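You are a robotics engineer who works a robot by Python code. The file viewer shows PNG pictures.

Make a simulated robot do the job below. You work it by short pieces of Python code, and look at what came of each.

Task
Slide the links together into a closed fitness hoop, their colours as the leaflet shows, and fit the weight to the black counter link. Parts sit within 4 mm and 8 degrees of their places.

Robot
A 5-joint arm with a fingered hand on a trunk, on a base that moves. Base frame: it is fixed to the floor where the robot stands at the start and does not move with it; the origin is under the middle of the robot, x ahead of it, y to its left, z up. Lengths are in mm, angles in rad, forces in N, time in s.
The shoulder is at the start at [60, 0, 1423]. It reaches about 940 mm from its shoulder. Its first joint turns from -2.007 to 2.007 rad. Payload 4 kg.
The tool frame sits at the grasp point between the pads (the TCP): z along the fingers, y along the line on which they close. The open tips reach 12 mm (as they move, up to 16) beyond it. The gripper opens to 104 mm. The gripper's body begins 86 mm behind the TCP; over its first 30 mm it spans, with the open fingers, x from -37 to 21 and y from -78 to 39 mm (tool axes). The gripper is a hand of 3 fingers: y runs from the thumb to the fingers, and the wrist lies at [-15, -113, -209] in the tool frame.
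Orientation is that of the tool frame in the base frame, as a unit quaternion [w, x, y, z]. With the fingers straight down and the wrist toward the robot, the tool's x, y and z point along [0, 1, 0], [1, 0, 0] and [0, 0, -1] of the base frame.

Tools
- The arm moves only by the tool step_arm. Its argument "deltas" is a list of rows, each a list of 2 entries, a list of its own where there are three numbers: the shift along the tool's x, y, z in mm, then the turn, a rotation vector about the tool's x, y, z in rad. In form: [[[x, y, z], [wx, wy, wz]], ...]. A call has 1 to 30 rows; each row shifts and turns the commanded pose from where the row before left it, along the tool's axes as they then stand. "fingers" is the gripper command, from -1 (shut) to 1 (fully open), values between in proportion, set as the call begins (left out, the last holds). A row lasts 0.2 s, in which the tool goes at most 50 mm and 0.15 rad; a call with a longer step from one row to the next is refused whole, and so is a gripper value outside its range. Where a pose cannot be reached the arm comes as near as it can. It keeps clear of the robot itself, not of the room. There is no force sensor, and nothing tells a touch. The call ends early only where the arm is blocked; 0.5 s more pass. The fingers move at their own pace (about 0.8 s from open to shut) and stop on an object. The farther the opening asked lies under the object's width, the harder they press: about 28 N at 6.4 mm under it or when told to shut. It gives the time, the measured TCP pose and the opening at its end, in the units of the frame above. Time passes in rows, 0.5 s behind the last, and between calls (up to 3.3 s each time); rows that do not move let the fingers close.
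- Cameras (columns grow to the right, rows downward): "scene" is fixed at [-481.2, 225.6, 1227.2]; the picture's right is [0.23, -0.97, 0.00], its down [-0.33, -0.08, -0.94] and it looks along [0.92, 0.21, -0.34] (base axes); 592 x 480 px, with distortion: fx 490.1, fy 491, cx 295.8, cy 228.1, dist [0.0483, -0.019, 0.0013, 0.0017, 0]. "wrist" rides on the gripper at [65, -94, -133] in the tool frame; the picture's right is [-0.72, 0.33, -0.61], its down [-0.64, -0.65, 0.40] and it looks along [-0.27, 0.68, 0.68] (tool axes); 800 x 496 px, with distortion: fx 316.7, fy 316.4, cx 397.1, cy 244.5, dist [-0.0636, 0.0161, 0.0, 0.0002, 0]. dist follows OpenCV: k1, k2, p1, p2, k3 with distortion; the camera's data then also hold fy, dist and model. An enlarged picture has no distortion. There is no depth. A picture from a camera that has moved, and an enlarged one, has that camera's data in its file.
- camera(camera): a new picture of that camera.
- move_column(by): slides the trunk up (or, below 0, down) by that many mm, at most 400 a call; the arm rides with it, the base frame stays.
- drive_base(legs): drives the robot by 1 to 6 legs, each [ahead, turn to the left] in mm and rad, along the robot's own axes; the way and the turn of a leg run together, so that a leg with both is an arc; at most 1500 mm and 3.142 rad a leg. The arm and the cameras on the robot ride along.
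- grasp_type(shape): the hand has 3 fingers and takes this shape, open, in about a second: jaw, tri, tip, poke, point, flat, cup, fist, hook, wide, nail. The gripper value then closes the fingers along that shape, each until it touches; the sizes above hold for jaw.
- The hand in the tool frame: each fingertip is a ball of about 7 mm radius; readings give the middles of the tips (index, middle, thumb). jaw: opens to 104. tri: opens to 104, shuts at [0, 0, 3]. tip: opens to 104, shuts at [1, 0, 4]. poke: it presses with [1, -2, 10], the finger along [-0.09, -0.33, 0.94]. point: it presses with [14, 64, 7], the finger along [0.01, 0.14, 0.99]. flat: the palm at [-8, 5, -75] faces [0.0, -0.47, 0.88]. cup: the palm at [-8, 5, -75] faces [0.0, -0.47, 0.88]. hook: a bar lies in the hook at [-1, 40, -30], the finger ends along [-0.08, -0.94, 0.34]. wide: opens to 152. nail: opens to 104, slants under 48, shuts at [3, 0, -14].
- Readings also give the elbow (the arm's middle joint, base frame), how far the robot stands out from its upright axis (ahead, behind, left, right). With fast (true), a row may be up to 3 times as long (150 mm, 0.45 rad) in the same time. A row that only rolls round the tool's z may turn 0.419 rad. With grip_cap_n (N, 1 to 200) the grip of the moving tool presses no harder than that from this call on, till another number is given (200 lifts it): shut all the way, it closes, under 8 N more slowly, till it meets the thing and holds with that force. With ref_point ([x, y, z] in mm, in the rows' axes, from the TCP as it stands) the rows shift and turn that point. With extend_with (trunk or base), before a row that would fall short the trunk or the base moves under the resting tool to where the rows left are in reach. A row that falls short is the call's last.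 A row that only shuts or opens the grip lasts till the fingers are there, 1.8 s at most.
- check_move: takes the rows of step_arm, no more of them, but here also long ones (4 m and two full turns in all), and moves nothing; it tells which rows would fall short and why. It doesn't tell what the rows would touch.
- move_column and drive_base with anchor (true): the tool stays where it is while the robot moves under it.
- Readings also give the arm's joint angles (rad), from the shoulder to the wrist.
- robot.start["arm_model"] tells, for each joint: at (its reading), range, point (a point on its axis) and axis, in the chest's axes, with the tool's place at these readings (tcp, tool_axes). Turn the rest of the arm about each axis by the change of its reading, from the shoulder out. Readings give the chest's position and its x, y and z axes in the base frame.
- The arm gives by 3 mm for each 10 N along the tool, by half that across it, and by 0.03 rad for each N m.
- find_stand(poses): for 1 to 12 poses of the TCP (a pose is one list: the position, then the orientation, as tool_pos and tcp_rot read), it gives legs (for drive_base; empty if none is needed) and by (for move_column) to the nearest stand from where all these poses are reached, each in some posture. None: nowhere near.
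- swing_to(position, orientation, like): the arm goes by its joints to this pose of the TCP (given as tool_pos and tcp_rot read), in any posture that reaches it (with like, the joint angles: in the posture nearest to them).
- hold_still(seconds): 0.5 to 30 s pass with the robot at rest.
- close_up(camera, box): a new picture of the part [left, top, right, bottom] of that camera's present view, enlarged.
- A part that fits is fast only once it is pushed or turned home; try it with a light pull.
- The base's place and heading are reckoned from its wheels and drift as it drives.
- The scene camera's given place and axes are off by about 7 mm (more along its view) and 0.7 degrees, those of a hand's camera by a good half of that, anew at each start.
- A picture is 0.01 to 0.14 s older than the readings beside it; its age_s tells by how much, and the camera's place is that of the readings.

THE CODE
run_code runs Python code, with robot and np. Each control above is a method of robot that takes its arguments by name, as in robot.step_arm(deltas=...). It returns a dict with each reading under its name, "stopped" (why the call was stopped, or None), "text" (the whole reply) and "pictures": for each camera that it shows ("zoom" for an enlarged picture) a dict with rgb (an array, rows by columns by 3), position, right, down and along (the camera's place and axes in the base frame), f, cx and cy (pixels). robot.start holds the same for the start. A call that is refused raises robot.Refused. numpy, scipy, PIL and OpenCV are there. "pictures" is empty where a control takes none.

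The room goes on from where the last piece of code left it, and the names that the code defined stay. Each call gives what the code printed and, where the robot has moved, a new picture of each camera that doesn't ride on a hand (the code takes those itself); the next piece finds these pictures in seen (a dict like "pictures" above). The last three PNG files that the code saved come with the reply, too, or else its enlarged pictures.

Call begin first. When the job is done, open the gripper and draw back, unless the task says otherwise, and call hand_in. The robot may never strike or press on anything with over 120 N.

Request:
begin()

```text
The code runs in /workdir/runs/start0.
time_s: 0.0
tool_pos: [349.4, 34.0, 752.3]
tcp_rot: [0.295, 0.618, 0.622, 0.379]
grip_width: 103.8
shape: jaw
fingertips: [[6.7, 57.4, 3.2], [-11.1, 58.8, 3.6], [-0.1, -58.7, 2.1]]
joint angles: [-0.052, 2.59, 0.0, 0.92, 0.0, -2.011, 0.101]
elbow: [206.7, 9.7, 1115.2]
trunk travel left (down, up): [-936.0, 54.0]
robot x, y, heading: [2.3, 2.1, 0.003]
stands out: [395.0, 286.0, 326.0, 326.0]
chest position: [-0.6, -0.0, 1423.0]
chest axes: [[1.0, 0.0, 0.0], [0.0, 1.0, -0.0001], [0.0, 0.0001, 1.0]]
at 0 s; pictures: scene
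```

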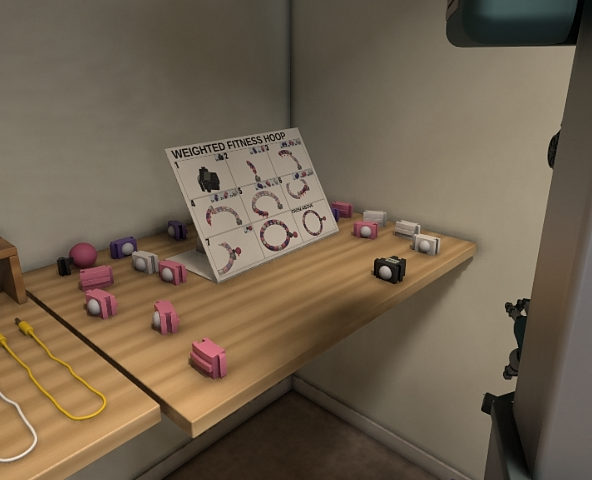

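```python
import json
print({k:v for k,v in robot.start.items() if k!='pictures'})
from PIL import Image
r=robot.close_up(camera='scene',box=[160,120,345,290])
print(r['text'])
p=r['pictures']['zoom']; print(p['rgb'].shape, {k:v for k,v in p.items() if k!='rgb'})
Image.fromarray(p['rgb']).save('a.png')
r=robot.camera(camera='wrist')
p=r['pictures']['wrist']; print(p['rgb'].shape, {k:v for k,v in p.items() if k!='rgb'})
Image.fromarray(p['rgb']).save('b.png')
r=robot.close_up(camera='scene',box=[40,200,250,390])
Image.fromarray(r['pictures']['zoom']['rgb']).save('c.png')
```

```text
{'stopped': None, 'text': 'time_s: 0.0\ntool_pos: [349.4, 34.0, 752.3]\ntcp_rot: [0.295, 0.618, 0.622, 0.379]\ngrip_width: 103.8\nshape: jaw\nfingertips: [[6.7, 57.4, 3.2], [-11.1, 58.8, 3.6], [-0.1, -58.7, 2.1]]\njoint angles: [-0.052, 2.59, 0.0, 0.92, 0.0, -2.011, 0.101]\nelbow: [206.7, 9.7, 1115.2]\ntrunk travel left (down, up): [-936.0, 54.0]\nrobot x, y, heading: [2.3, 2.1, 0.003]\nstands out: [395.0, 286.0, 326.0, 326.0]\nchest position: [-0.6, -0.0, 1423.0]\nchest axes: [[1.0, 0.0, 0.0], [0.0, 1.0, -0.0001], [0.0, 0.0001, 1.0]]', 'time_s': 0.0, 'tool_pos': [349.4, 34.0, 752.3], 'tcp_rot': [0.295, 0.618, 0.622, 0.379], 'grip_width': 103.8, 'shape': 'jaw', 'fingertips': [[6.7, 57.4, 3.2], [-11.1, 58.8, 3.6], [-0.1, -58.7, 2.1]], 'joint angles': [-0.052, 2.59, 0.0, 0.92, 0.0, -2.011, 0.101], 'elbow': [206.7, 9.7, 1115.2], 'trunk travel left (down, up)': [-936.0, 54.0], 'robot x, y, heading': [2.3, 2.1, 0.003], 'stands out': [395.0, 286.0, 326.0, 326.0], 'chest position': [-0.6, -0.0, 1423.0], 'chest axes': [[1.0, 0.0, 0.0], [0.0, 1.0, -0.0001], [0.0, 0.0001, 1.0]], 'arm_model': {'at': [-0.05201, 2.59042, 0.0, 0.91909, 0.0, -2.0101, 0.10158], 'range': [[-1.95477, 1.95477], [-0.31416, 2.70526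], [0.0, 0.0], [0.03491, 2.56563], [0.0, 0.0], [-2.00713, 2.00713], [-3.00197, 3.00197]], 'point': [[60.0, -0.1, -99.9], [60.0, -0.1, 0.1], [113.2, 2.7, -86.7], [205.7, 7.5, -308.6], [199.8, 7.2, -427.9], [113.2, 2.7, -653.0], [182.9, 6.3, -648.0]], 'axis': [[0.0, 0.0001, -1.0], [-0.0519, 0.9987, 0.0001], [0.0, 0.0, 0.0], [-0.0519, 0.9987, 0.0001], [0.0, 0.0, 0.0], [-0.0519, 0.9987, 0.0001], [0.9961, 0.0518, 0.0713]], 'slides': [False, False, False, False, False, False, False], 'tcp': [349.1, 33.6, -669.7], 'tool_axes': [[-0.0589, 0.9931, 0.1012], [0.5471, -0.0527, 0.8354], [0.835, 0.1045, -0.5402]]}}
2.85 times; it has an f, cx and cy of its own
(483, 592, 3) {'position': array([-481.2,  225.6, 1227.2]), 'right': array([ 0.2269, -0.9739,  0.    ]), 'down': array([-0.3284, -0.0765, -0.9414]), 'along': array([ 0.9169,  0.2136, -0.3372]), 'f': 1396.2, 'cx': 419.0, 'cy': 306.8, 'age_s': 0.069}
(496, 800, 3) {'position': array([181.8,  88.6, 752.3]), 'right': array([-0.2916, -0.7961,  0.5304]), 'down': array([ 0.0178, -0.5589, -0.8291]), 'along': array([ 0.9563, -0.2323,  0.1772]), 'f': 316.7, 'cx': 397.1, 'cy': 244.5, 'fy': 316.4, 'dist': array([-0.0636,  0.0161,  0.    ,  0.0002,  0.    ]), 'model': 'radial', 'age_s': 0.04}
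at 0 s; pictures: a.png, b.png, c.png
```

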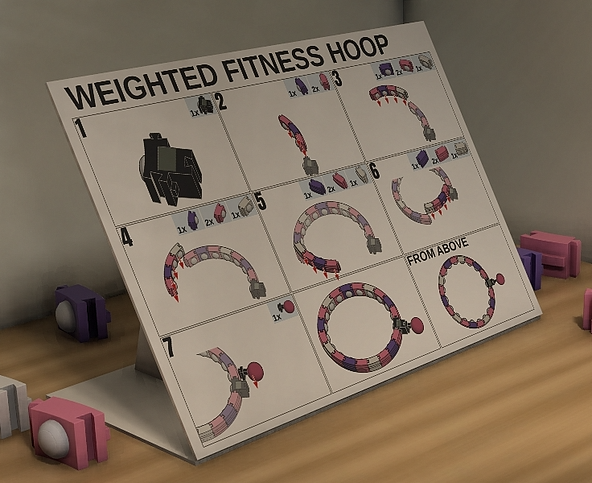

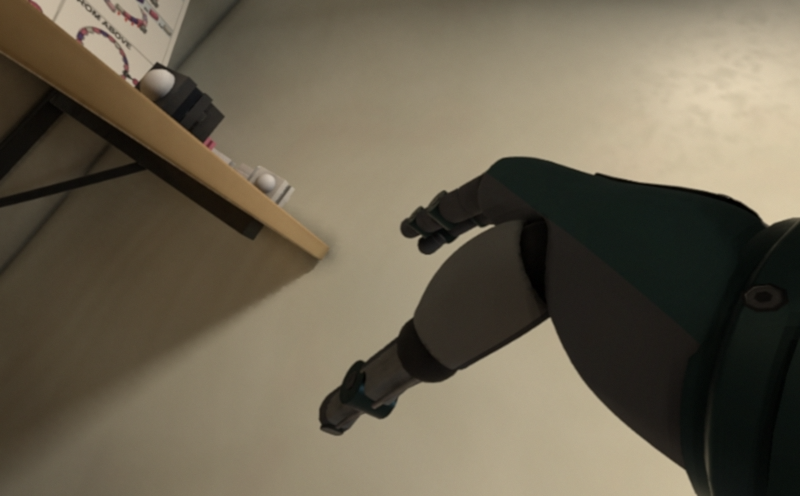

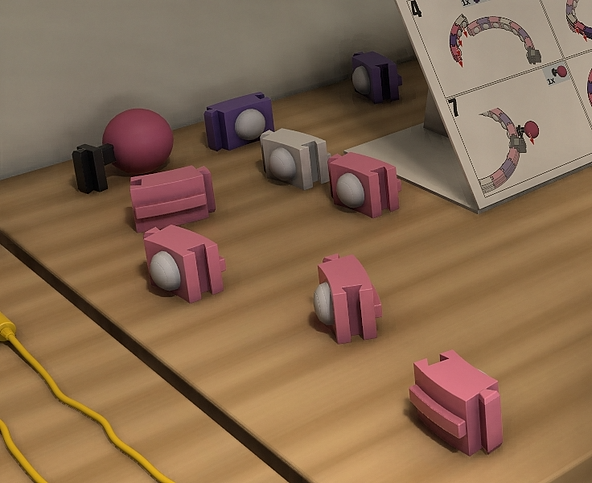

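```python
def zoom(cam,box,name,scale=2):
    r=robot.close_up(camera=cam,box=box)
    p=r['pictures']['zoom']
    im=Image.fromarray(p['rgb'])
    if scale!=1: im=im.resize((int(im.width*scale),int(im.height*scale)),Image.LANCZOS)
    im.save(name)
    return p
zoom('scene',[220,135,320,215],'a.png')
zoom('scene',[190,185,290,285],'b.png')
zoom('scene',[250,190,340,260],'c.png')
```

```text
at 0 s; pictures: a.png, b.png, c.png
```

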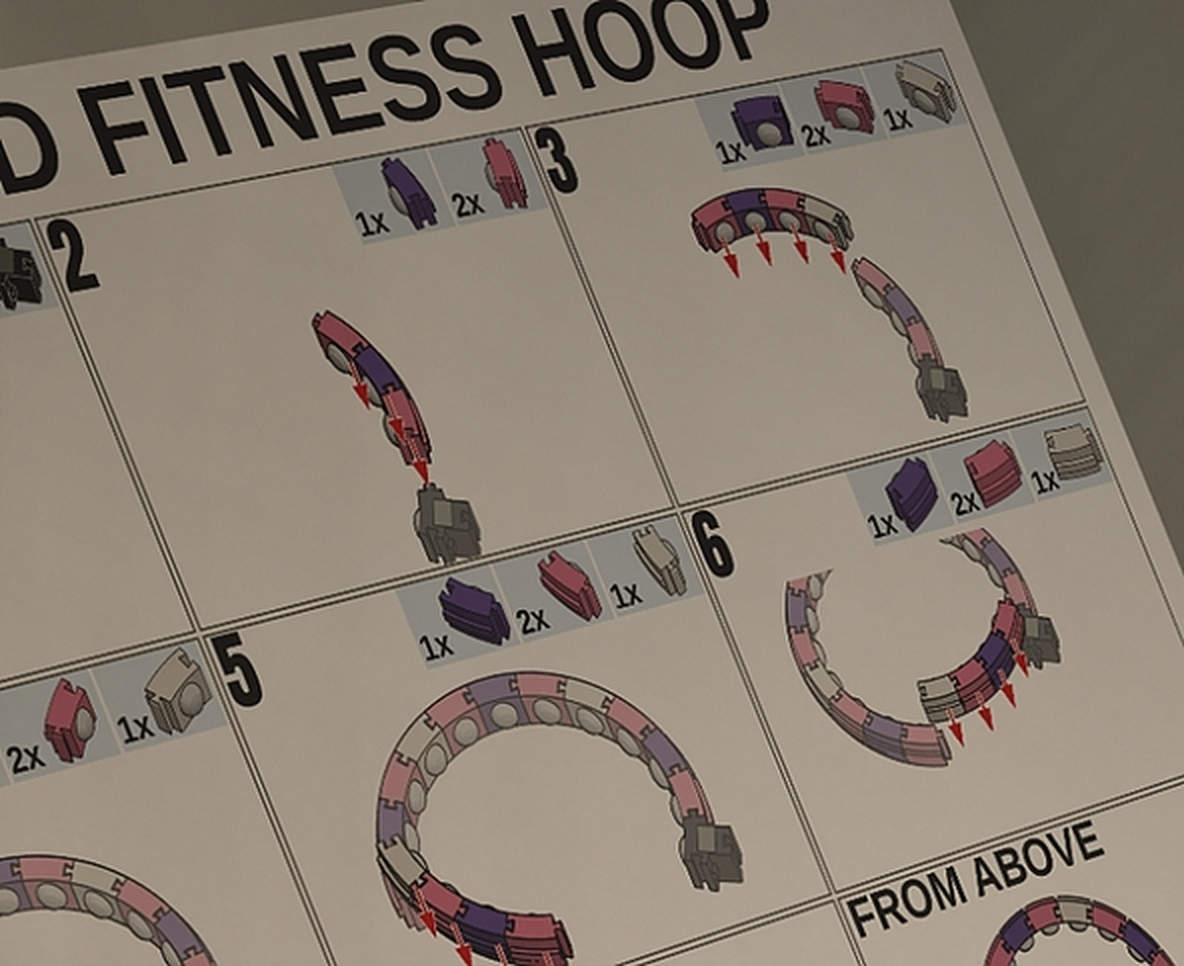

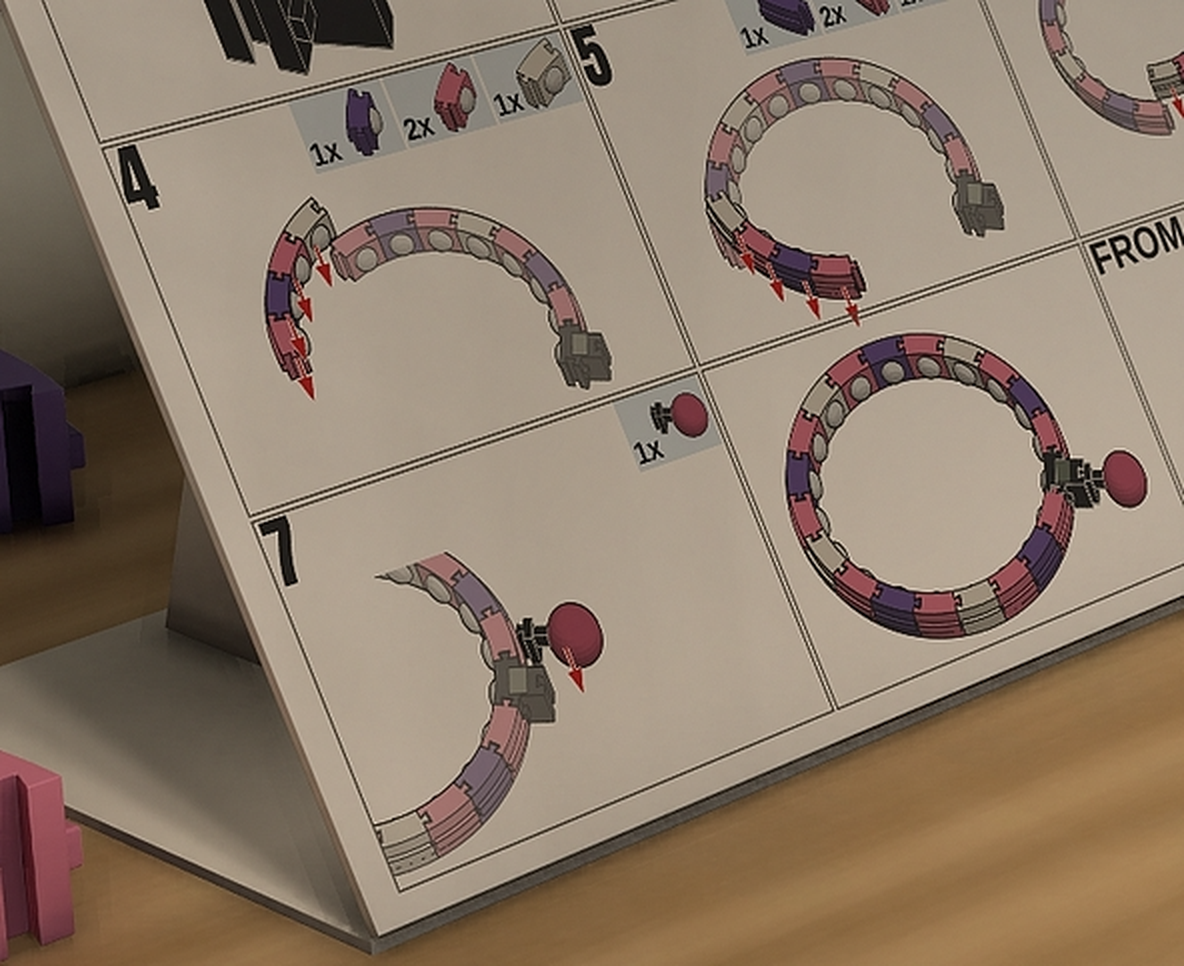

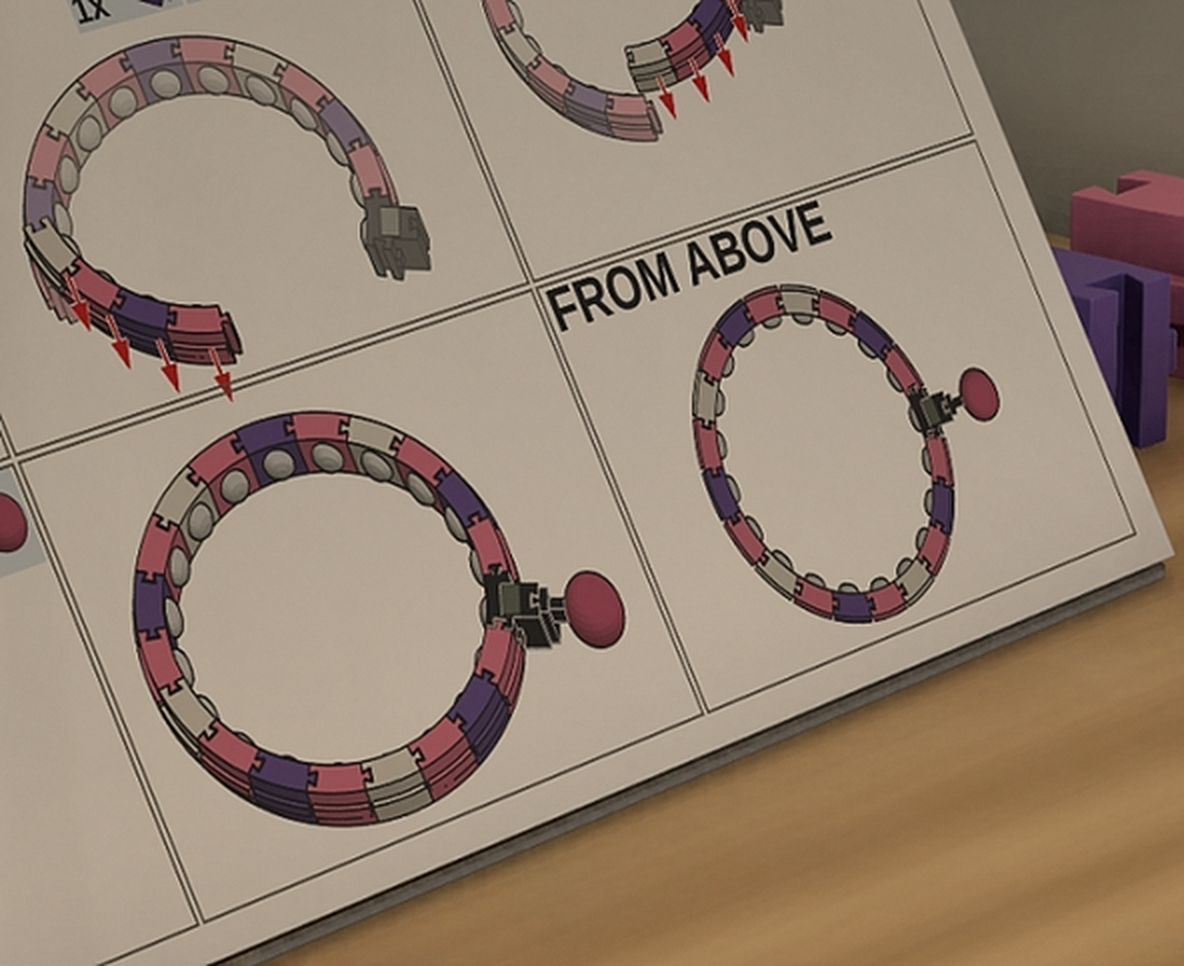

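```python
zoom('scene',[325,190,455,295],'a.png')
zoom('scene',[140,290,250,385],'b.png')
zoom('scene',[45,225,155,325],'c.png')
```

```text
at 0 s; pictures: a.png, b.png, c.png
```

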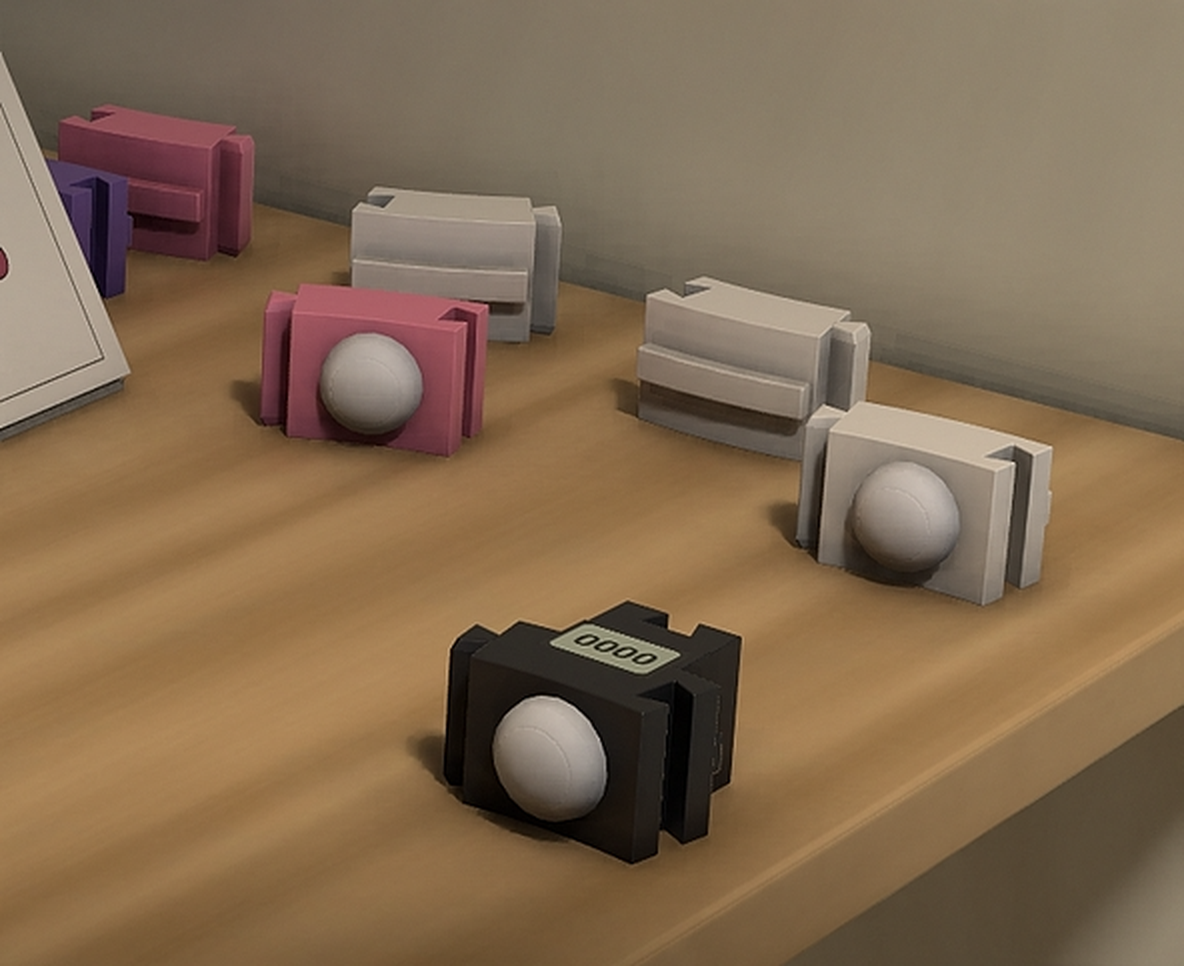

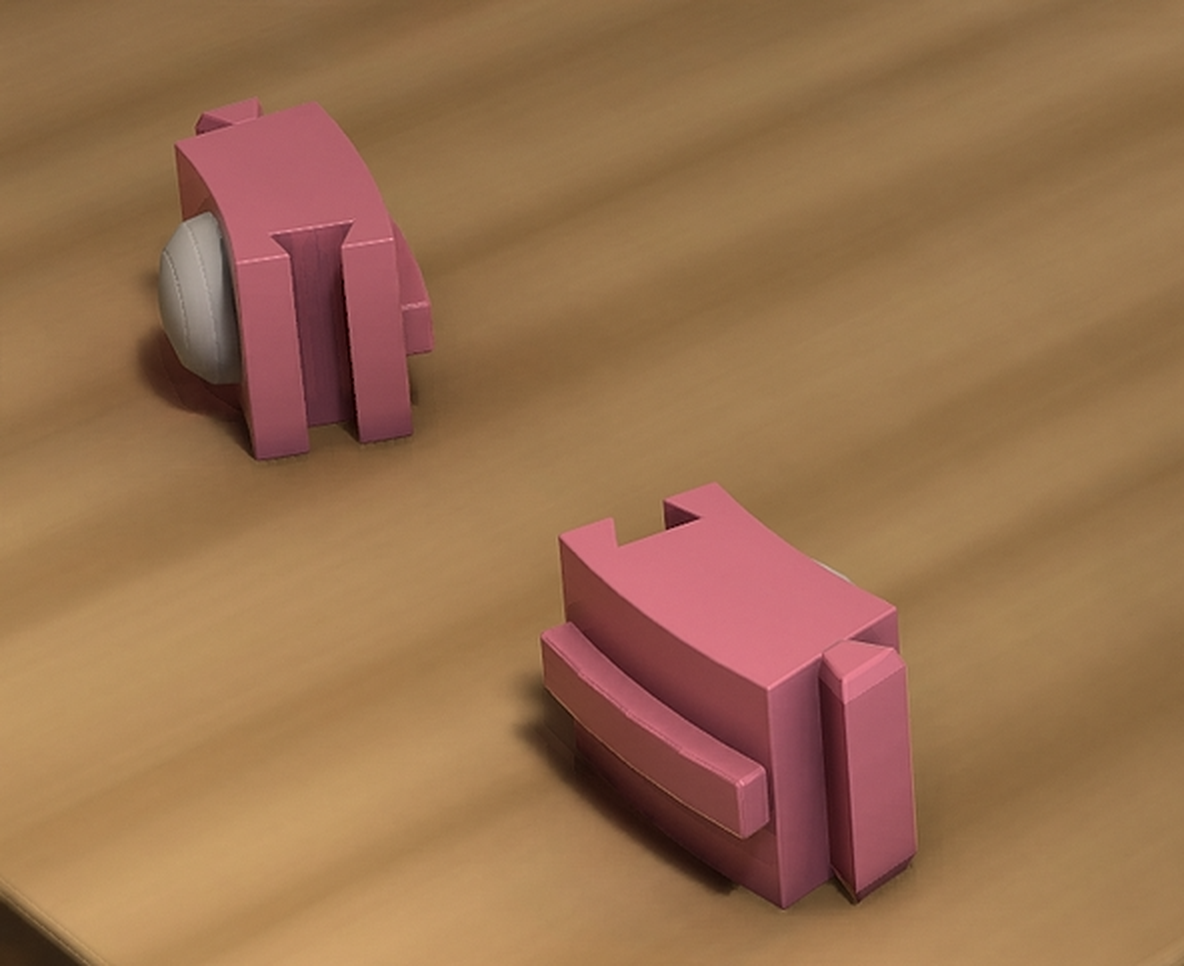

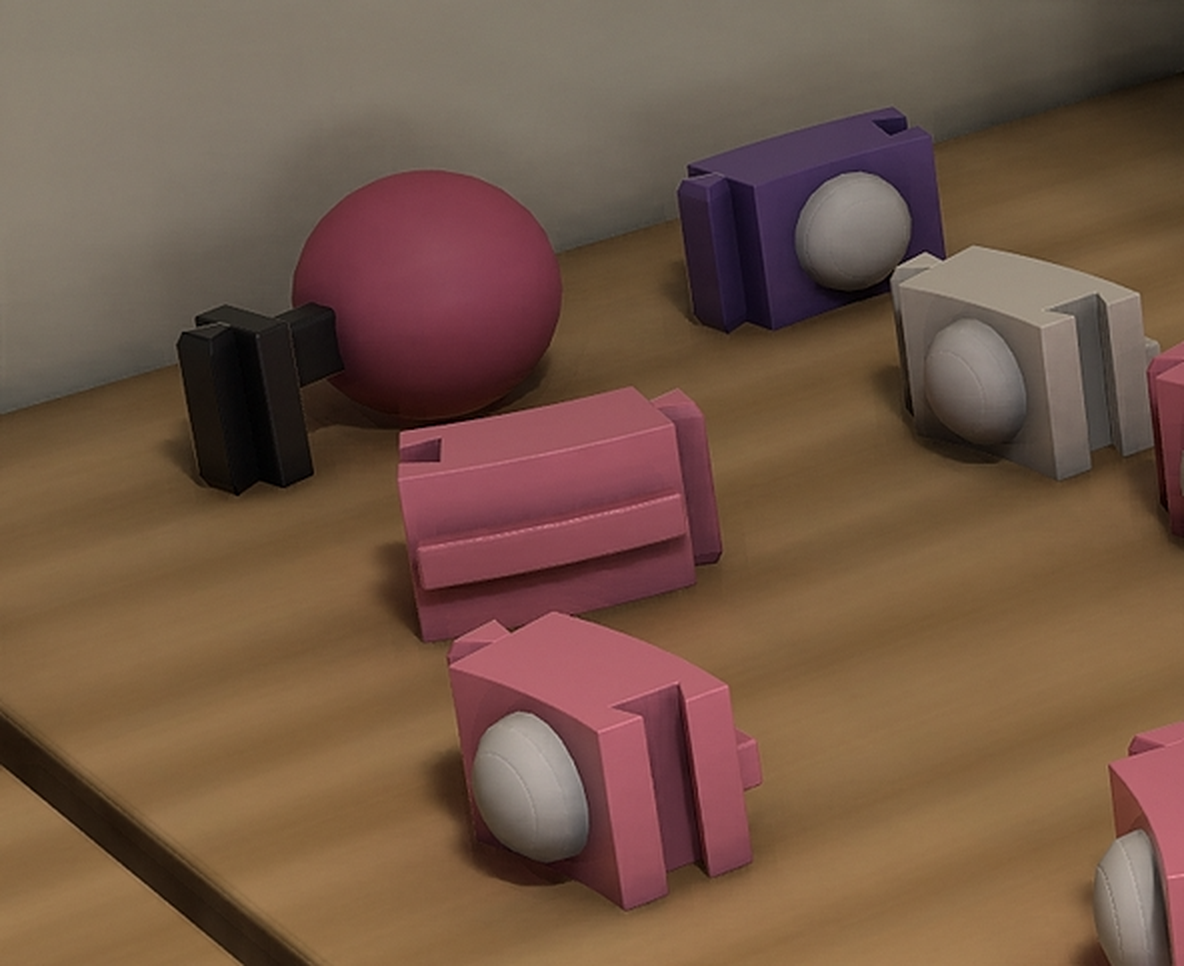

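```python
import time, os, cv2, scipy
print(os.cpu_count(), cv2.__version__, scipy.__version__)
from scipy.spatial.transform import Rotation as Rot
from scipy.optimize import least_squares
np.set_printoptions(precision=3,suppress=True,linewidth=160)
def q2R(q): return Rot.from_quat([q[1],q[2],q[3],q[0]]).as_matrix()
def R2q(R):
    q=Rot.from_matrix(R).as_quat(); return [float(q[3]),float(q[0]),float(q[1]),float(q[2])]
def Rv(v): return Rot.from_rotvec(v).as_matrix()
def Rz(a): return Rv([0,0,a])
def T_(R,p):
    T=np.eye(4);T[:3,:3]=R;T[:3,3]=p;return T
inv=np.linalg.inv
AM=robot.start['arm_model']
def ortho(R):
    u,s,vt=np.linalg.svd(R);return u@vt
def fk_chest(j):
    T=np.eye(4)
    for i in [0,1,3,5,6]:
        a=np.array(AM['axis'][i]);a/=np.linalg.norm(a);p=np.array(AM['point'][i])
        R=Rv(a*(j[i]-AM['at'][i]));T=T@T_(R,p-R@p)
    return T@T_(ortho(np.array(AM['tool_axes']).T),AM['tcp'])
print(fk_chest([0,0,0,0,0,0,0]))
print(fk_chest([0,1.0,0,1.0,0,0.4958,0]))
sc=robot.start['pictures']['scene']
def Kof(p): return np.array([[p['f'],0,p['cx']],[0,p.get('fy',p['f']),p['cy']],[0,0,1.]])
def Rcam(p): return ortho(np.array([p['right'],p['down'],p['along']]).T)
def ray(p,uv):
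    uv=np.array(uv,float).reshape(-1,1,2)
    n=cv2.undistortPoints(uv,Kof(p),np.array(p.get('dist',np.zeros(5)),float)).reshape(-1,2)
    d=np.c_[n,np.ones(len(n))]@Rcam(p).T
    return d/np.linalg.norm(d,axis=1)[:,None]
def onz(p,uv,z):
    d=ray(p,uv);o=np.array(p['position']);return o+d*((z-o[2])/d[:,2])[:,None]
wr=r0=robot.camera(camera='wrist')['pictures']['wrist']
def tri(obs):
    A=np.zeros((3,3));b=np.zeros(3)
    for p,uv in obs:
        d=ray(p,uv)[0];M=np.eye(3)-np.outer(d,d);A+=M;b+=M@np.array(p['position'])
    return np.linalg.solve(A,b)
print('corner',tri([(sc,(477,244)),(wr,(329,250))]))
print('black dome',tri([(sc,(385.4,273.5)),(wr,(157,83))]))
for z in (760,780,800):
    print(z,onz(sc,[(477,244),(192,424),(25,285),(290,205),(218,282),(339,232),(392,283)],z))
```

```text
2 4.12.0 1.16.1
[[  0.     -0.799   0.602  95.224]
 [  1.      0.     -0.     14.886]
 [  0.      0.602   0.799 929.548]
 [  0.      0.      0.      1.   ]]
[[   0.       1.       0.     817.339]
 [   1.      -0.       0.      14.932]
 [   0.       0.      -1.    -170.748]
 [   0.       0.       0.       1.   ]]
corner [726.996  49.167 778.483]
black dome [459.284 254.19  798.483]
760 [[ 777.566   39.88   760.   ]
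 [   5.966  481.286  760.   ]
 [ 312.435 1000.283  760.   ]
 [1001.651  590.449  760.   ]
 [ 415.253  607.189  760.   ]
 [ 785.217  398.058  760.   ]
 [ 496.081  241.072  760.   ]]
780 [[723.681  47.83  780.   ]
 [-14.889 470.341 780.   ]
 [278.461 967.12  780.   ]
 [938.173 574.83  780.   ]
 [376.877 590.854 780.   ]
 [731.004 390.675 780.   ]
 [454.245 240.41  780.   ]]
800 [[669.795  55.781 800.   ]
 [-35.743 459.395 800.   ]
 [244.486 933.957 800.   ]
 [874.695 559.212 800.   ]
 [338.502 574.519 800.   ]
 [676.791 383.292 800.   ]
 [412.409 239.748 800.   ]]
at 0 s; pictures: none, as the robot has not moved
```

```python
lib=r'''
import numpy as np, cv2, time, pickle
from PIL import Image, ImageDraw
S={}
LOG=[]
def upd(r):
    for k in ('tool_pos','tcp_rot','grip_width','fingertips','joint angles','chest position','chest axes','robot x, y, heading','time_s','stands out','trunk travel left (down, up)','shape'):
        if k in r: S[k]=r[k]
    S['stopped']=r.get('stopped'); S['text']=r.get('text')
    LOG.append({k:v for k,v in S.items()})
    return r
def Ttool(): return T_(q2R(S['tcp_rot']),S['tool_pos'])
def Tchest(): return T_(ortho(np.array(S['chest axes']).T),S['chest position'])
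def J(): return np.array(S['joint angles'],float)
JL=np.array(AM['range'])
IDX=[0,1,3,5,6]
def j7(x):
    j=np.zeros(7);j[IDX]=x;return j
def rows_from(Ts):
    rows=[]
    for a,b in zip(Ts[:-1],Ts[1:]):
        D=inv(a)@b
        rows.append([[float(v) for v in D[:3,3]],[float(v) for v in Rot.from_matrix(D[:3,:3]).as_rotvec()]])
    return rows
def run_rows(rows,**kw):
    r=None
    for i in range(0,len(rows),30):
        r=upd(robot.step_arm(deltas=rows[i:i+30],**kw))
        if r['stopped']:
            print('STOPPED',r['stopped']); break
    return r
def st():
    print('t',S['time_s'],'tool',S['tool_pos'],'j',S['joint angles'],'w',S['grip_width'],'chest',S['chest position'],'base',S['robot x, y, heading'],'stop',S['stopped'])
# closed-form arm model, chest axes
L1=np.linalg.norm(np.array(AM['point'][3])-np.array(AM['point'][1]))
L2=np.linalg.norm(np.array(AM['point'][5])-np.array(AM['point'][3]))
T0=fk_chest([0]*7)
def move_joints(jt,ds=40,da=0.12,**kw):
    j0=J();jt=np.array(jt,float)
    n=1
    while True:
        Ts=[fk_chest(j0+(jt-j0)*s) for s in np.linspace(0,1,n+1)]
        rows=rows_from(Ts)
        if max(np.linalg.norm(r[0]) for r in rows)<=ds and max(np.linalg.norm(r[1]) for r in rows)<=da: break
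        n+=1
    return run_rows(rows,**kw)
def ik_num(Tc,j0,wrot=300.):
    def f(x):
        T=fk_chest(j7(x))
        return np.r_[T[:3,3]-Tc[:3,3],wrot*Rot.from_matrix(T[:3,:3]@Tc[:3,:3].T).as_rotvec()]
    lo=JL[IDX,0];hi=JL[IDX,1]
    s=least_squares(f,np.clip(np.array(j0)[IDX],lo+1e-4,hi-1e-4),bounds=(lo,hi))
    return j7(s.x),s.fun
def cam(name='wrist'):
    return robot.camera(camera=name)['pictures'][name]
def save(p,name,scale=1):
    im=Image.fromarray(p['rgb'] if isinstance(p,dict) else p)
    if scale!=1: im=im.resize((int(im.width*scale),int(im.height*scale)),Image.LANCZOS)
    im.save(name)
'''
open('lib1.py','w').write(lib); exec(lib)
upd(robot.start)
print(L1,L2)
Rdown=np.array([[0,1,0],[1,0,0],[0,0,-1.]]).T
Tt=T_(Rdown,[430,15,1120-1423])
jt,res=ik_num(Tt,[0,1.5,0,1.5,0,-0.5,0]);print(jt,res)
for s in np.linspace(0,1,6): print(fk_chest(J()+(jt-J())*s)[:3,3]+[0,0,1423])
r=move_joints(jt);print(r['text']);print(r['pictures'].keys())
```

```text
341.4409758655221 356.63798171254837
[-0.     0.591  0.     2.553  0.    -0.649 -0.   ] [-0.    -0.009 -0.     0.017 -0.     0.011]
[349.07   33.576 753.493]
[475.261  35.112 781.787]
[552.52   32.492 850.365]
[570.539  27.032 942.585]
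[ 527.403   20.563 1038.873]
[ 430.      14.991 1120.   ]
time_s: 4.2
tool_pos: [430.6, 12.3, 1119.7]
tcp_rot: [0.002, 0.707, 0.708, -0.001]
grip_width: 103.6
shape: jaw
fingertips: [[6.7, 57.4, 3.2], [-11.1, 58.8, 3.6], [-0.1, -58.7, 2.1]]
joint angles: [0.005, 0.593, 0.0, 2.557, 0.0, -0.656, -0.007]
elbow: [282.6, -3.6, 1681.7]
joints allow a turn about the tool's z of: [0.0, 0.0]
trunk travel left (down, up): [-936.0, 54.0]
robot x, y, heading: [2.3, 2.1, 0.003]
stands out: [505.0, 286.0, 326.0, 326.0]
chest position: [0.1, 0.5, 1423.4]
chest axes: [[1.0, 0.0, -0.0008], [0.0, 1.0, -0.0001], [0.0008, 0.0001, 1.0]]
dict_keys([])
at 4 s; pictures: scene
```

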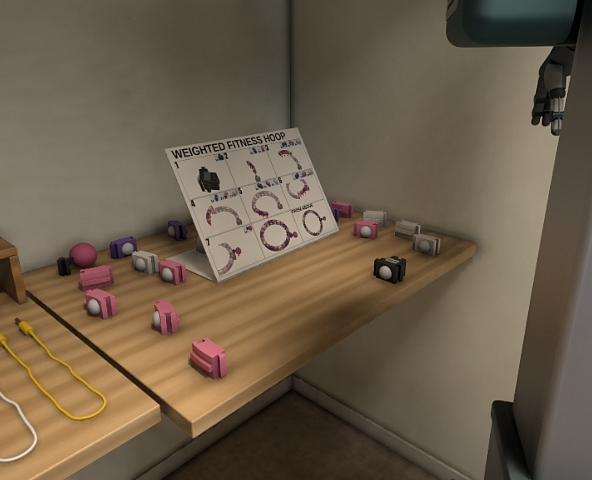

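```python
jt=J();jt[0]=-1.0
move_joints(jt);st()
p1=cam();save(p1,'a.png',1.5)
print({k:v for k,v in p1.items() if k!='rgb'})
```

```text
t 6.7 tool [249.8, 322.3, 1122.8] j [-0.997, 0.579, 0.0, 2.546, 0.0, -0.628, -0.009] w 103.6 chest [-0.4, 0.9, 1423.3] base [2.3, 2.1, 0.003] stop None
{'position': array([ 143.6,  277.1, 1254.4]), 'right': array([ 0.779, -0.11 ,  0.617]), 'down': array([ 0.19 , -0.897, -0.4  ]), 'along': array([ 0.597,  0.429, -0.678]), 'f': 316.7, 'cx': 397.1, 'cy': 244.5, 'fy': 316.4, 'dist': array([-0.064,  0.016,  0.   ,  0.   ,  0.   ]), 'model': 'radial', 'age_s': 0.024}
at 7 s; pictures: scene, a.png
```

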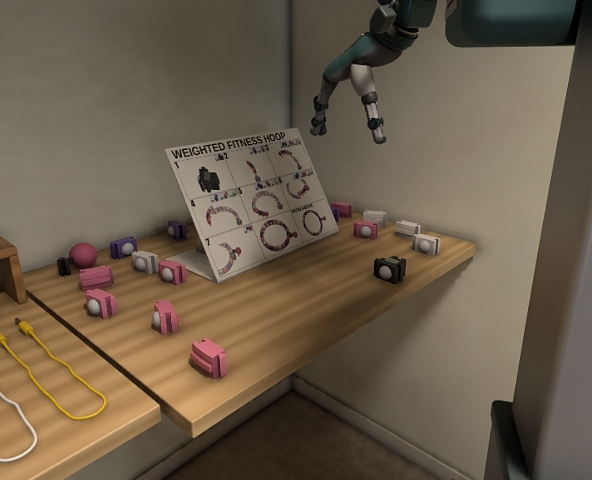

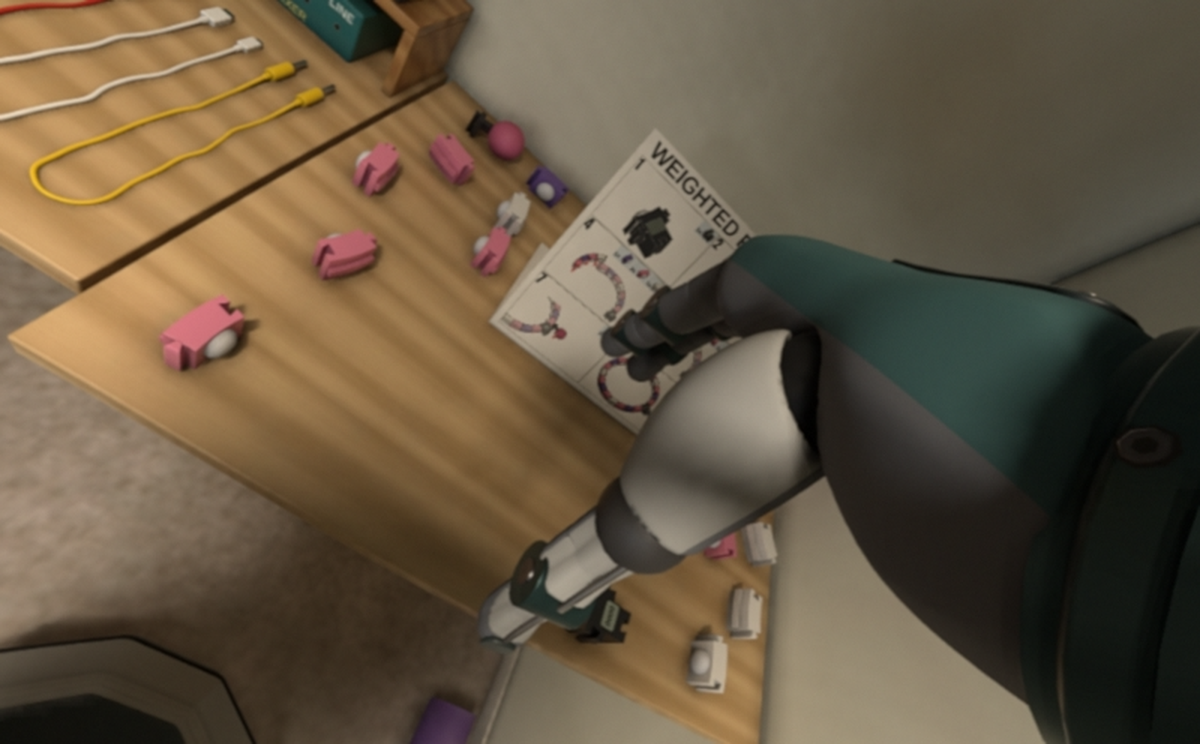

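```python
lib=r'''
O0=T0[:3,3]-np.array([60,0,L1+L2]); R0=T0[:3,:3]
def Ry(a): return Rv([0,a,0])
def ik5(pc,P,roll):
    """TCP position in chest frame, pitch sum P, roll -> joints (None when out of reach)"""
    o=Ry(P)@Rz(roll)@O0
    dx,dy=pc[0]-60,pc[1];rho=np.hypot(dx,dy)
    az=np.arctan2(dy,dx)-np.arcsin(o[1]/rho)
    rw=np.sqrt(rho**2-o[1]**2)-o[0];zw=pc[2]-o[2]
    c=(rw**2+zw**2-L1**2-L2**2)/(2*L1*L2)
    if abs(c)>1: return None
    e=np.arccos(c)
    s=np.arctan2(rw,zw)-np.arctan2(L2*np.sin(e),L1+L2*np.cos(e))
    return np.array([-az,s,0,e,0,P-s-e,roll])
def inlim(j,m=0.0):
    return j is not None and all(JL[i,0]+m<=j[i]<=JL[i,1]-m for i in IDX)
def PR(j=None):
    j=J() if j is None else j
    return j[1]+j[3]+j[5],j[6]
PN=np.pi-np.arctan2(0.6018,0.7986)
def w2c(p): return (inv(Tchest())@np.r_[p,1])[:3]
def line_to(pw,P=None,roll=None,ds=40,da=0.12,dry=False,**kw):
    j0=J();P0,r0=PR(j0);p0=fk_chest(j0)[:3,3]
    P=P0 if P is None else P; roll=r0 if roll is None else roll
    p1=w2c(pw)-(w2c(S['tool_pos'])-p0)
    n=1
    while True:
        js=[ik5(p0+(p1-p0)*s,P0+(P-P0)*s,r0+(roll-r0)*s) for s in np.linspace(0,1,n+1)]
        for j in js[1:]:
            if not inlim(j): raise RuntimeError('out of range %s'%j)
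        rows=rows_from([fk_chest(j) for j in js])
        if max(np.linalg.norm(r[0]) for r in rows)<=ds and max(np.linalg.norm(r[1]) for r in rows)<=da: break
        n+=1
    if dry: return rows,js
    return run_rows(rows,**kw)
'''
open('lib2.py','w').write(lib); exec(lib)
j=J();print(j,ik5(fk_chest(j)[:3,3],*PR(j)))
print(Tchest()@fk_chest(j),Ttool())
line_to([330,450,1250],PN,0);st()
p2=cam();save(p2,'a.png',1.5)
```

```text
[-0.997  0.579  0.     2.546  0.    -0.628 -0.009] [-0.997  0.702  0.     2.321  0.    -0.526 -0.009]
[[  -0.844    0.537    0.004  249.959]
 [   0.537    0.844   -0.004  322.3  ]
 [  -0.006   -0.001   -1.    1123.477]
 [   0.       0.       0.       1.   ]] [[  -0.843    0.538    0.003  249.8  ]
 [   0.538    0.843   -0.003  322.3  ]
 [  -0.004   -0.001   -1.    1122.8  ]
 [   0.       0.       0.       1.   ]]
t 8.3 tool [325.0, 441.2, 1278.5] j [-1.002, 0.323, 0.0, 2.114, 0.0, 0.058, 0.003] w 103.6 chest [-0.3, 0.5, 1423.3] base [2.3, 2.1, 0.003] stop None
at 8 s; pictures: scene, a.png
```

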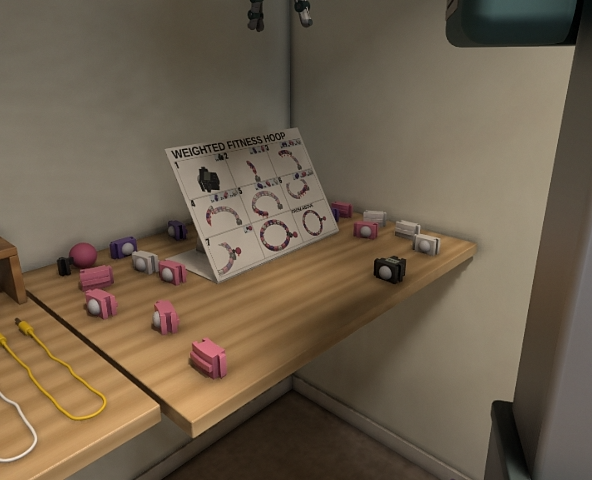

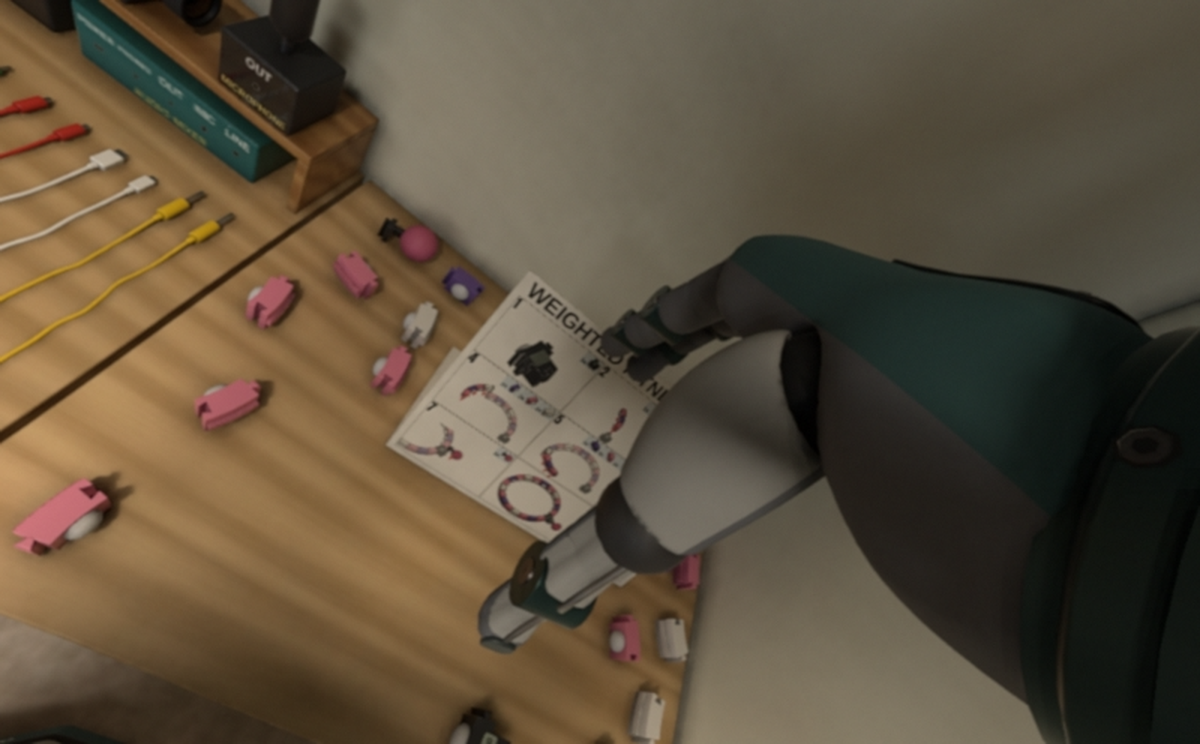

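```python
def fk_pts(j):
    T=np.eye(4);out={}
    for i in [0,1,3,5,6]:
        a=np.array(AM['axis'][i]);a/=np.linalg.norm(a);p=np.array(AM['point'][i])
        out[i]=(T@np.r_[p,1])[:3]
        R=Rv(a*(j[i]-AM['at'][i]));T=T@T_(R,p-R@p)
    return out
z=fk_pts([0]*7);print(z)
u=z[3]-z[1];f=z[5]-z[3]
A1=np.arctan2(u[0],u[2]);A2=np.arctan2(f[0],f[2]);print(A1,A2)
lib=open('lib2.py').read()
lib=lib.replace("O0=T0[:3,3]-np.array([60,0,L1+L2])","A1=%.6f;A2=%.6f;O0=T0[:3,3]-np.array([%.3f,0,%.3f])"%(A1,A2,z[5][0],z[5][2]))
lib=lib.replace("    return np.array([-az,s,0,e,0,P-s-e,roll])","    s=s-A1;e=e+A1-A2\n    return np.array([-az,s,0,e,0,P-s-e,roll])")
open('lib2.py','w').write(lib); exec(lib)
j=J();print(j,ik5(fk_chest(j)[:3,3],*PR(j)))
j=np.array([.3,1,0,1.2,0,.5,1.3]);print(j,ik5(fk_chest(j)[:3,3],*PR(j)))
```

```text
{0: array([ 60. ,  -0.1, -99.9]), 1: array([60.001, -0.1  ,  0.1  ]), 3: array([ 97.372,  -0.14 , 339.49 ]), 5: array([ 59.929,  -0.2  , 694.157]), 6: array([ 59.92 ,  -0.228, 764.128])}
0.10967241257123156 -0.1051844516442787
[-1.002  0.323  0.     2.114  0.     0.058  0.003] [-1.002  0.323  0.     2.114  0.     0.058  0.003]
[0.3 1.  0.  1.2 0.  0.5 1.3] [0.3   1.    0.    1.199 0.    0.501 1.3  ]
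at 8 s; pictures: none, as the robot has not moved
```

```python
def polar(az,rho,z):
    Tc=Tchest(); return (Tc@np.array([60+rho*np.cos(az),rho*np.sin(az),z-Tc[2,3],1]))[:3]
line_to(polar(1.0,330,1150),PN+0.7,0);st()
pA=cam()
jt=J();jt[0]=0.2;move_joints(jt);pB=cam()
jt=J();jt[0]=1.3;move_joints(jt);pC=cam()
jt=J();jt[0]=-1.9;move_joints(jt);pD=cam();st()
save(np.vstack([np.hstack([pA['rgb'],pB['rgb']]),np.hstack([pC['rgb'],pD['rgb']])]),'a.png')
```

```text
t 10.0 tool [241.7, 279.6, 1145.0] j [-0.949, 0.553, 0.0, 2.196, 0.0, 0.442, -0.01] w 103.6 chest [-0.2, 0.5, 1423.4] base [2.3, 2.1, 0.003] stop None
t 21.1 tool [-31.5, 322.1, 1144.6] j [-1.805, 0.56, 0.0, 2.183, 0.0, 0.457, -0.014] w 103.6 chest [1.4, 0.3, 1422.9] base [2.3, 2.1, 0.003] stop None
at 21 s; pictures: scene, a.png
```

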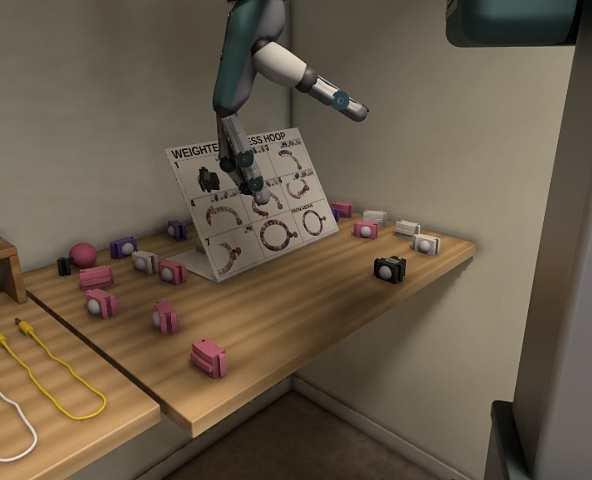

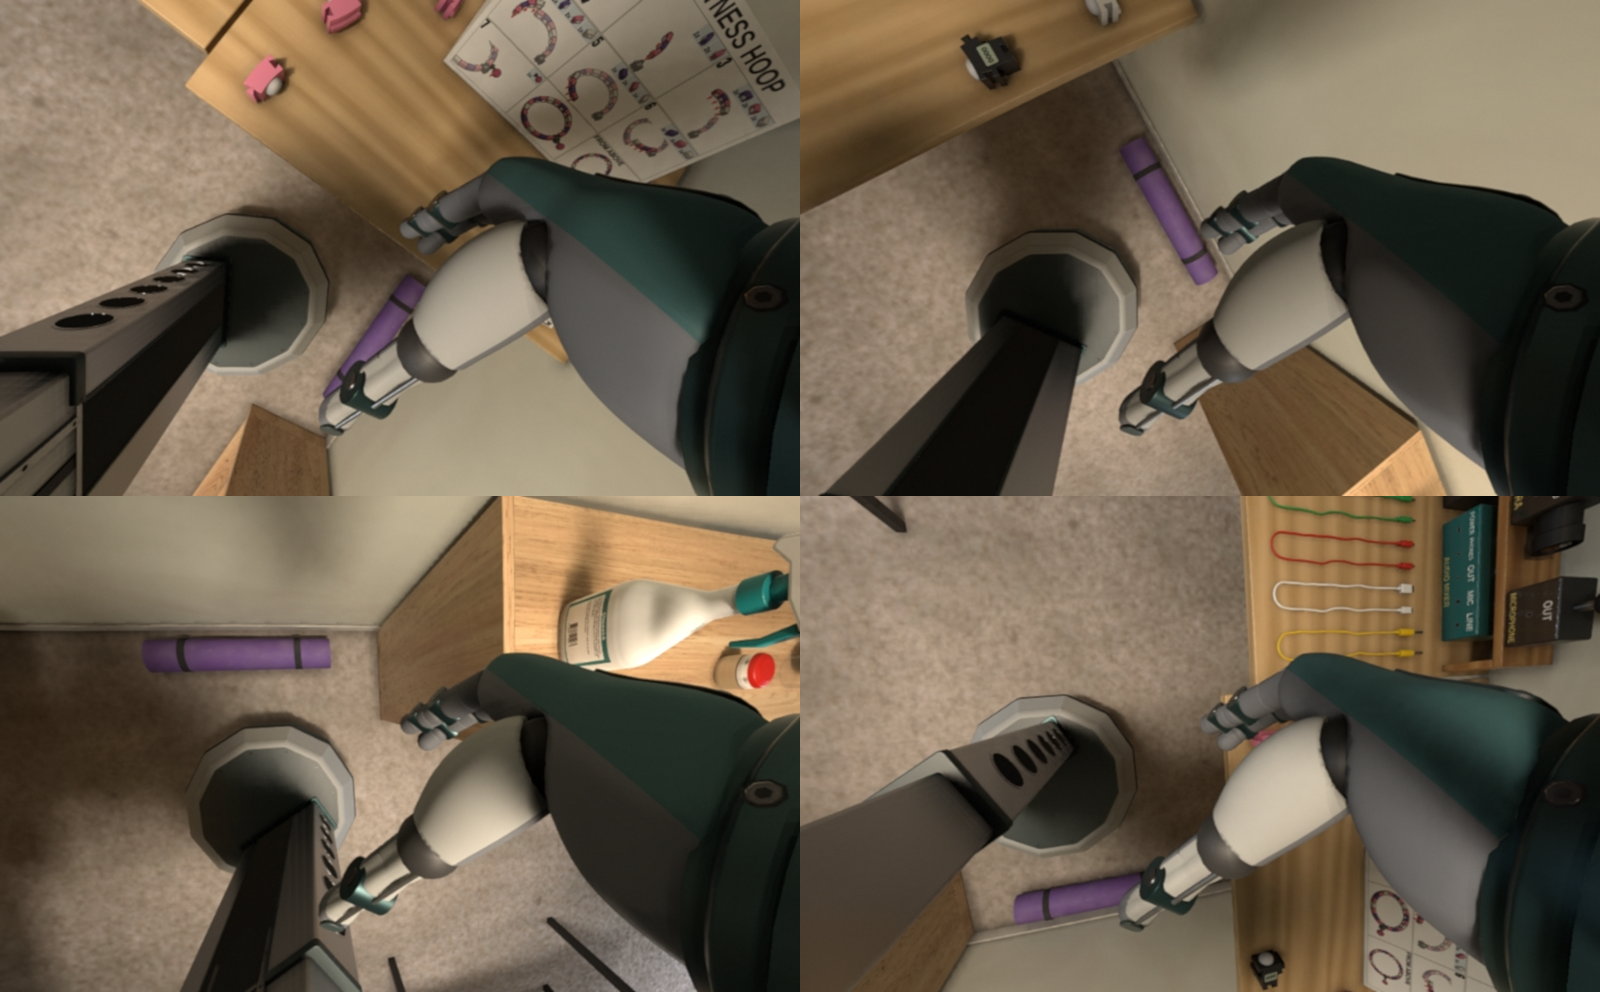

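```python
upd(robot.hold_still(seconds=0.5));st()
TH=np.radians(60.3);TO=np.array([-15,470,0.])
def w2t(p): return (np.atleast_2d(p)-TO)@Rz(TH)
def t2w(p): return (np.array(p,float)@Rz(TH).T+TO)
print('mat',w2t(onz(pC,[(143,160),(331,158),(240,172)],50)))
print('cabinet foot',w2t(onz(pC,[(378,135),(380,222)],0)), w2t(onz(pA,[(252,405),(330,437)],0)))
print('cab top corner',w2t(tri([(pC,(503,3)),(pB,(620,431))])))
print('wall foot',w2t(onz(pC,[(0,131),(360,133)],0)))
print('col base L',tri([(pA,(225,261)),(pB,(203,313))]))
print('col base R',tri([(pA,(227,343)),(pB,(284,347))]), tri([(pB,(284,347)),(pC,(240,369))]))
print('tripod',w2t(onz(pD,[(103,34)],0)),w2t(onz(pC,[(550,423),(392,463),(545,490)],0)))
save(np.hstack([pA['rgb'][200:,:400],pD['rgb'][200:,:400]]),'a.png',2)
zoom('scene',[430,0,592,480],'b.png',1.5)
```

```text
t 21.6 tool [-31.7, 322.0, 1144.6] j [-1.803, 0.56, 0.0, 2.183, 0.0, 0.457, -0.014] w 103.6 chest [0.8, -0.2, 1422.4] base [2.3, 2.1, 0.003] stop None
mat [[   0.92  -783.705   50.   ]
 [-637.977 -781.853   50.   ]
 [-309.403 -735.349   50.   ]]
cabinet foot [[-835.471 -881.254    0.   ]
 [-828.731 -524.881    0.   ]] [[-826.941 -514.864    0.   ]
 [-806.571 -887.777    0.   ]]
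cab top corner [[-831.444 -875.61   896.396]]
wall foot [[ 425.947 -889.053    0.   ]
 [-761.724 -888.025    0.   ]]
col base L [-50.79  137.189 240.052]
col base R [ -36.379 -134.127  243.43 ] [109.633 -62.213 725.379]
tripod [[-814.763  634.244    0.   ]] [[-1739.944   635.043    -0.   ]
 [ -834.411   630.639     0.   ]
 [-1733.082  1073.053     0.   ]]
at 22 s; pictures: scene, a.png, b.png
```

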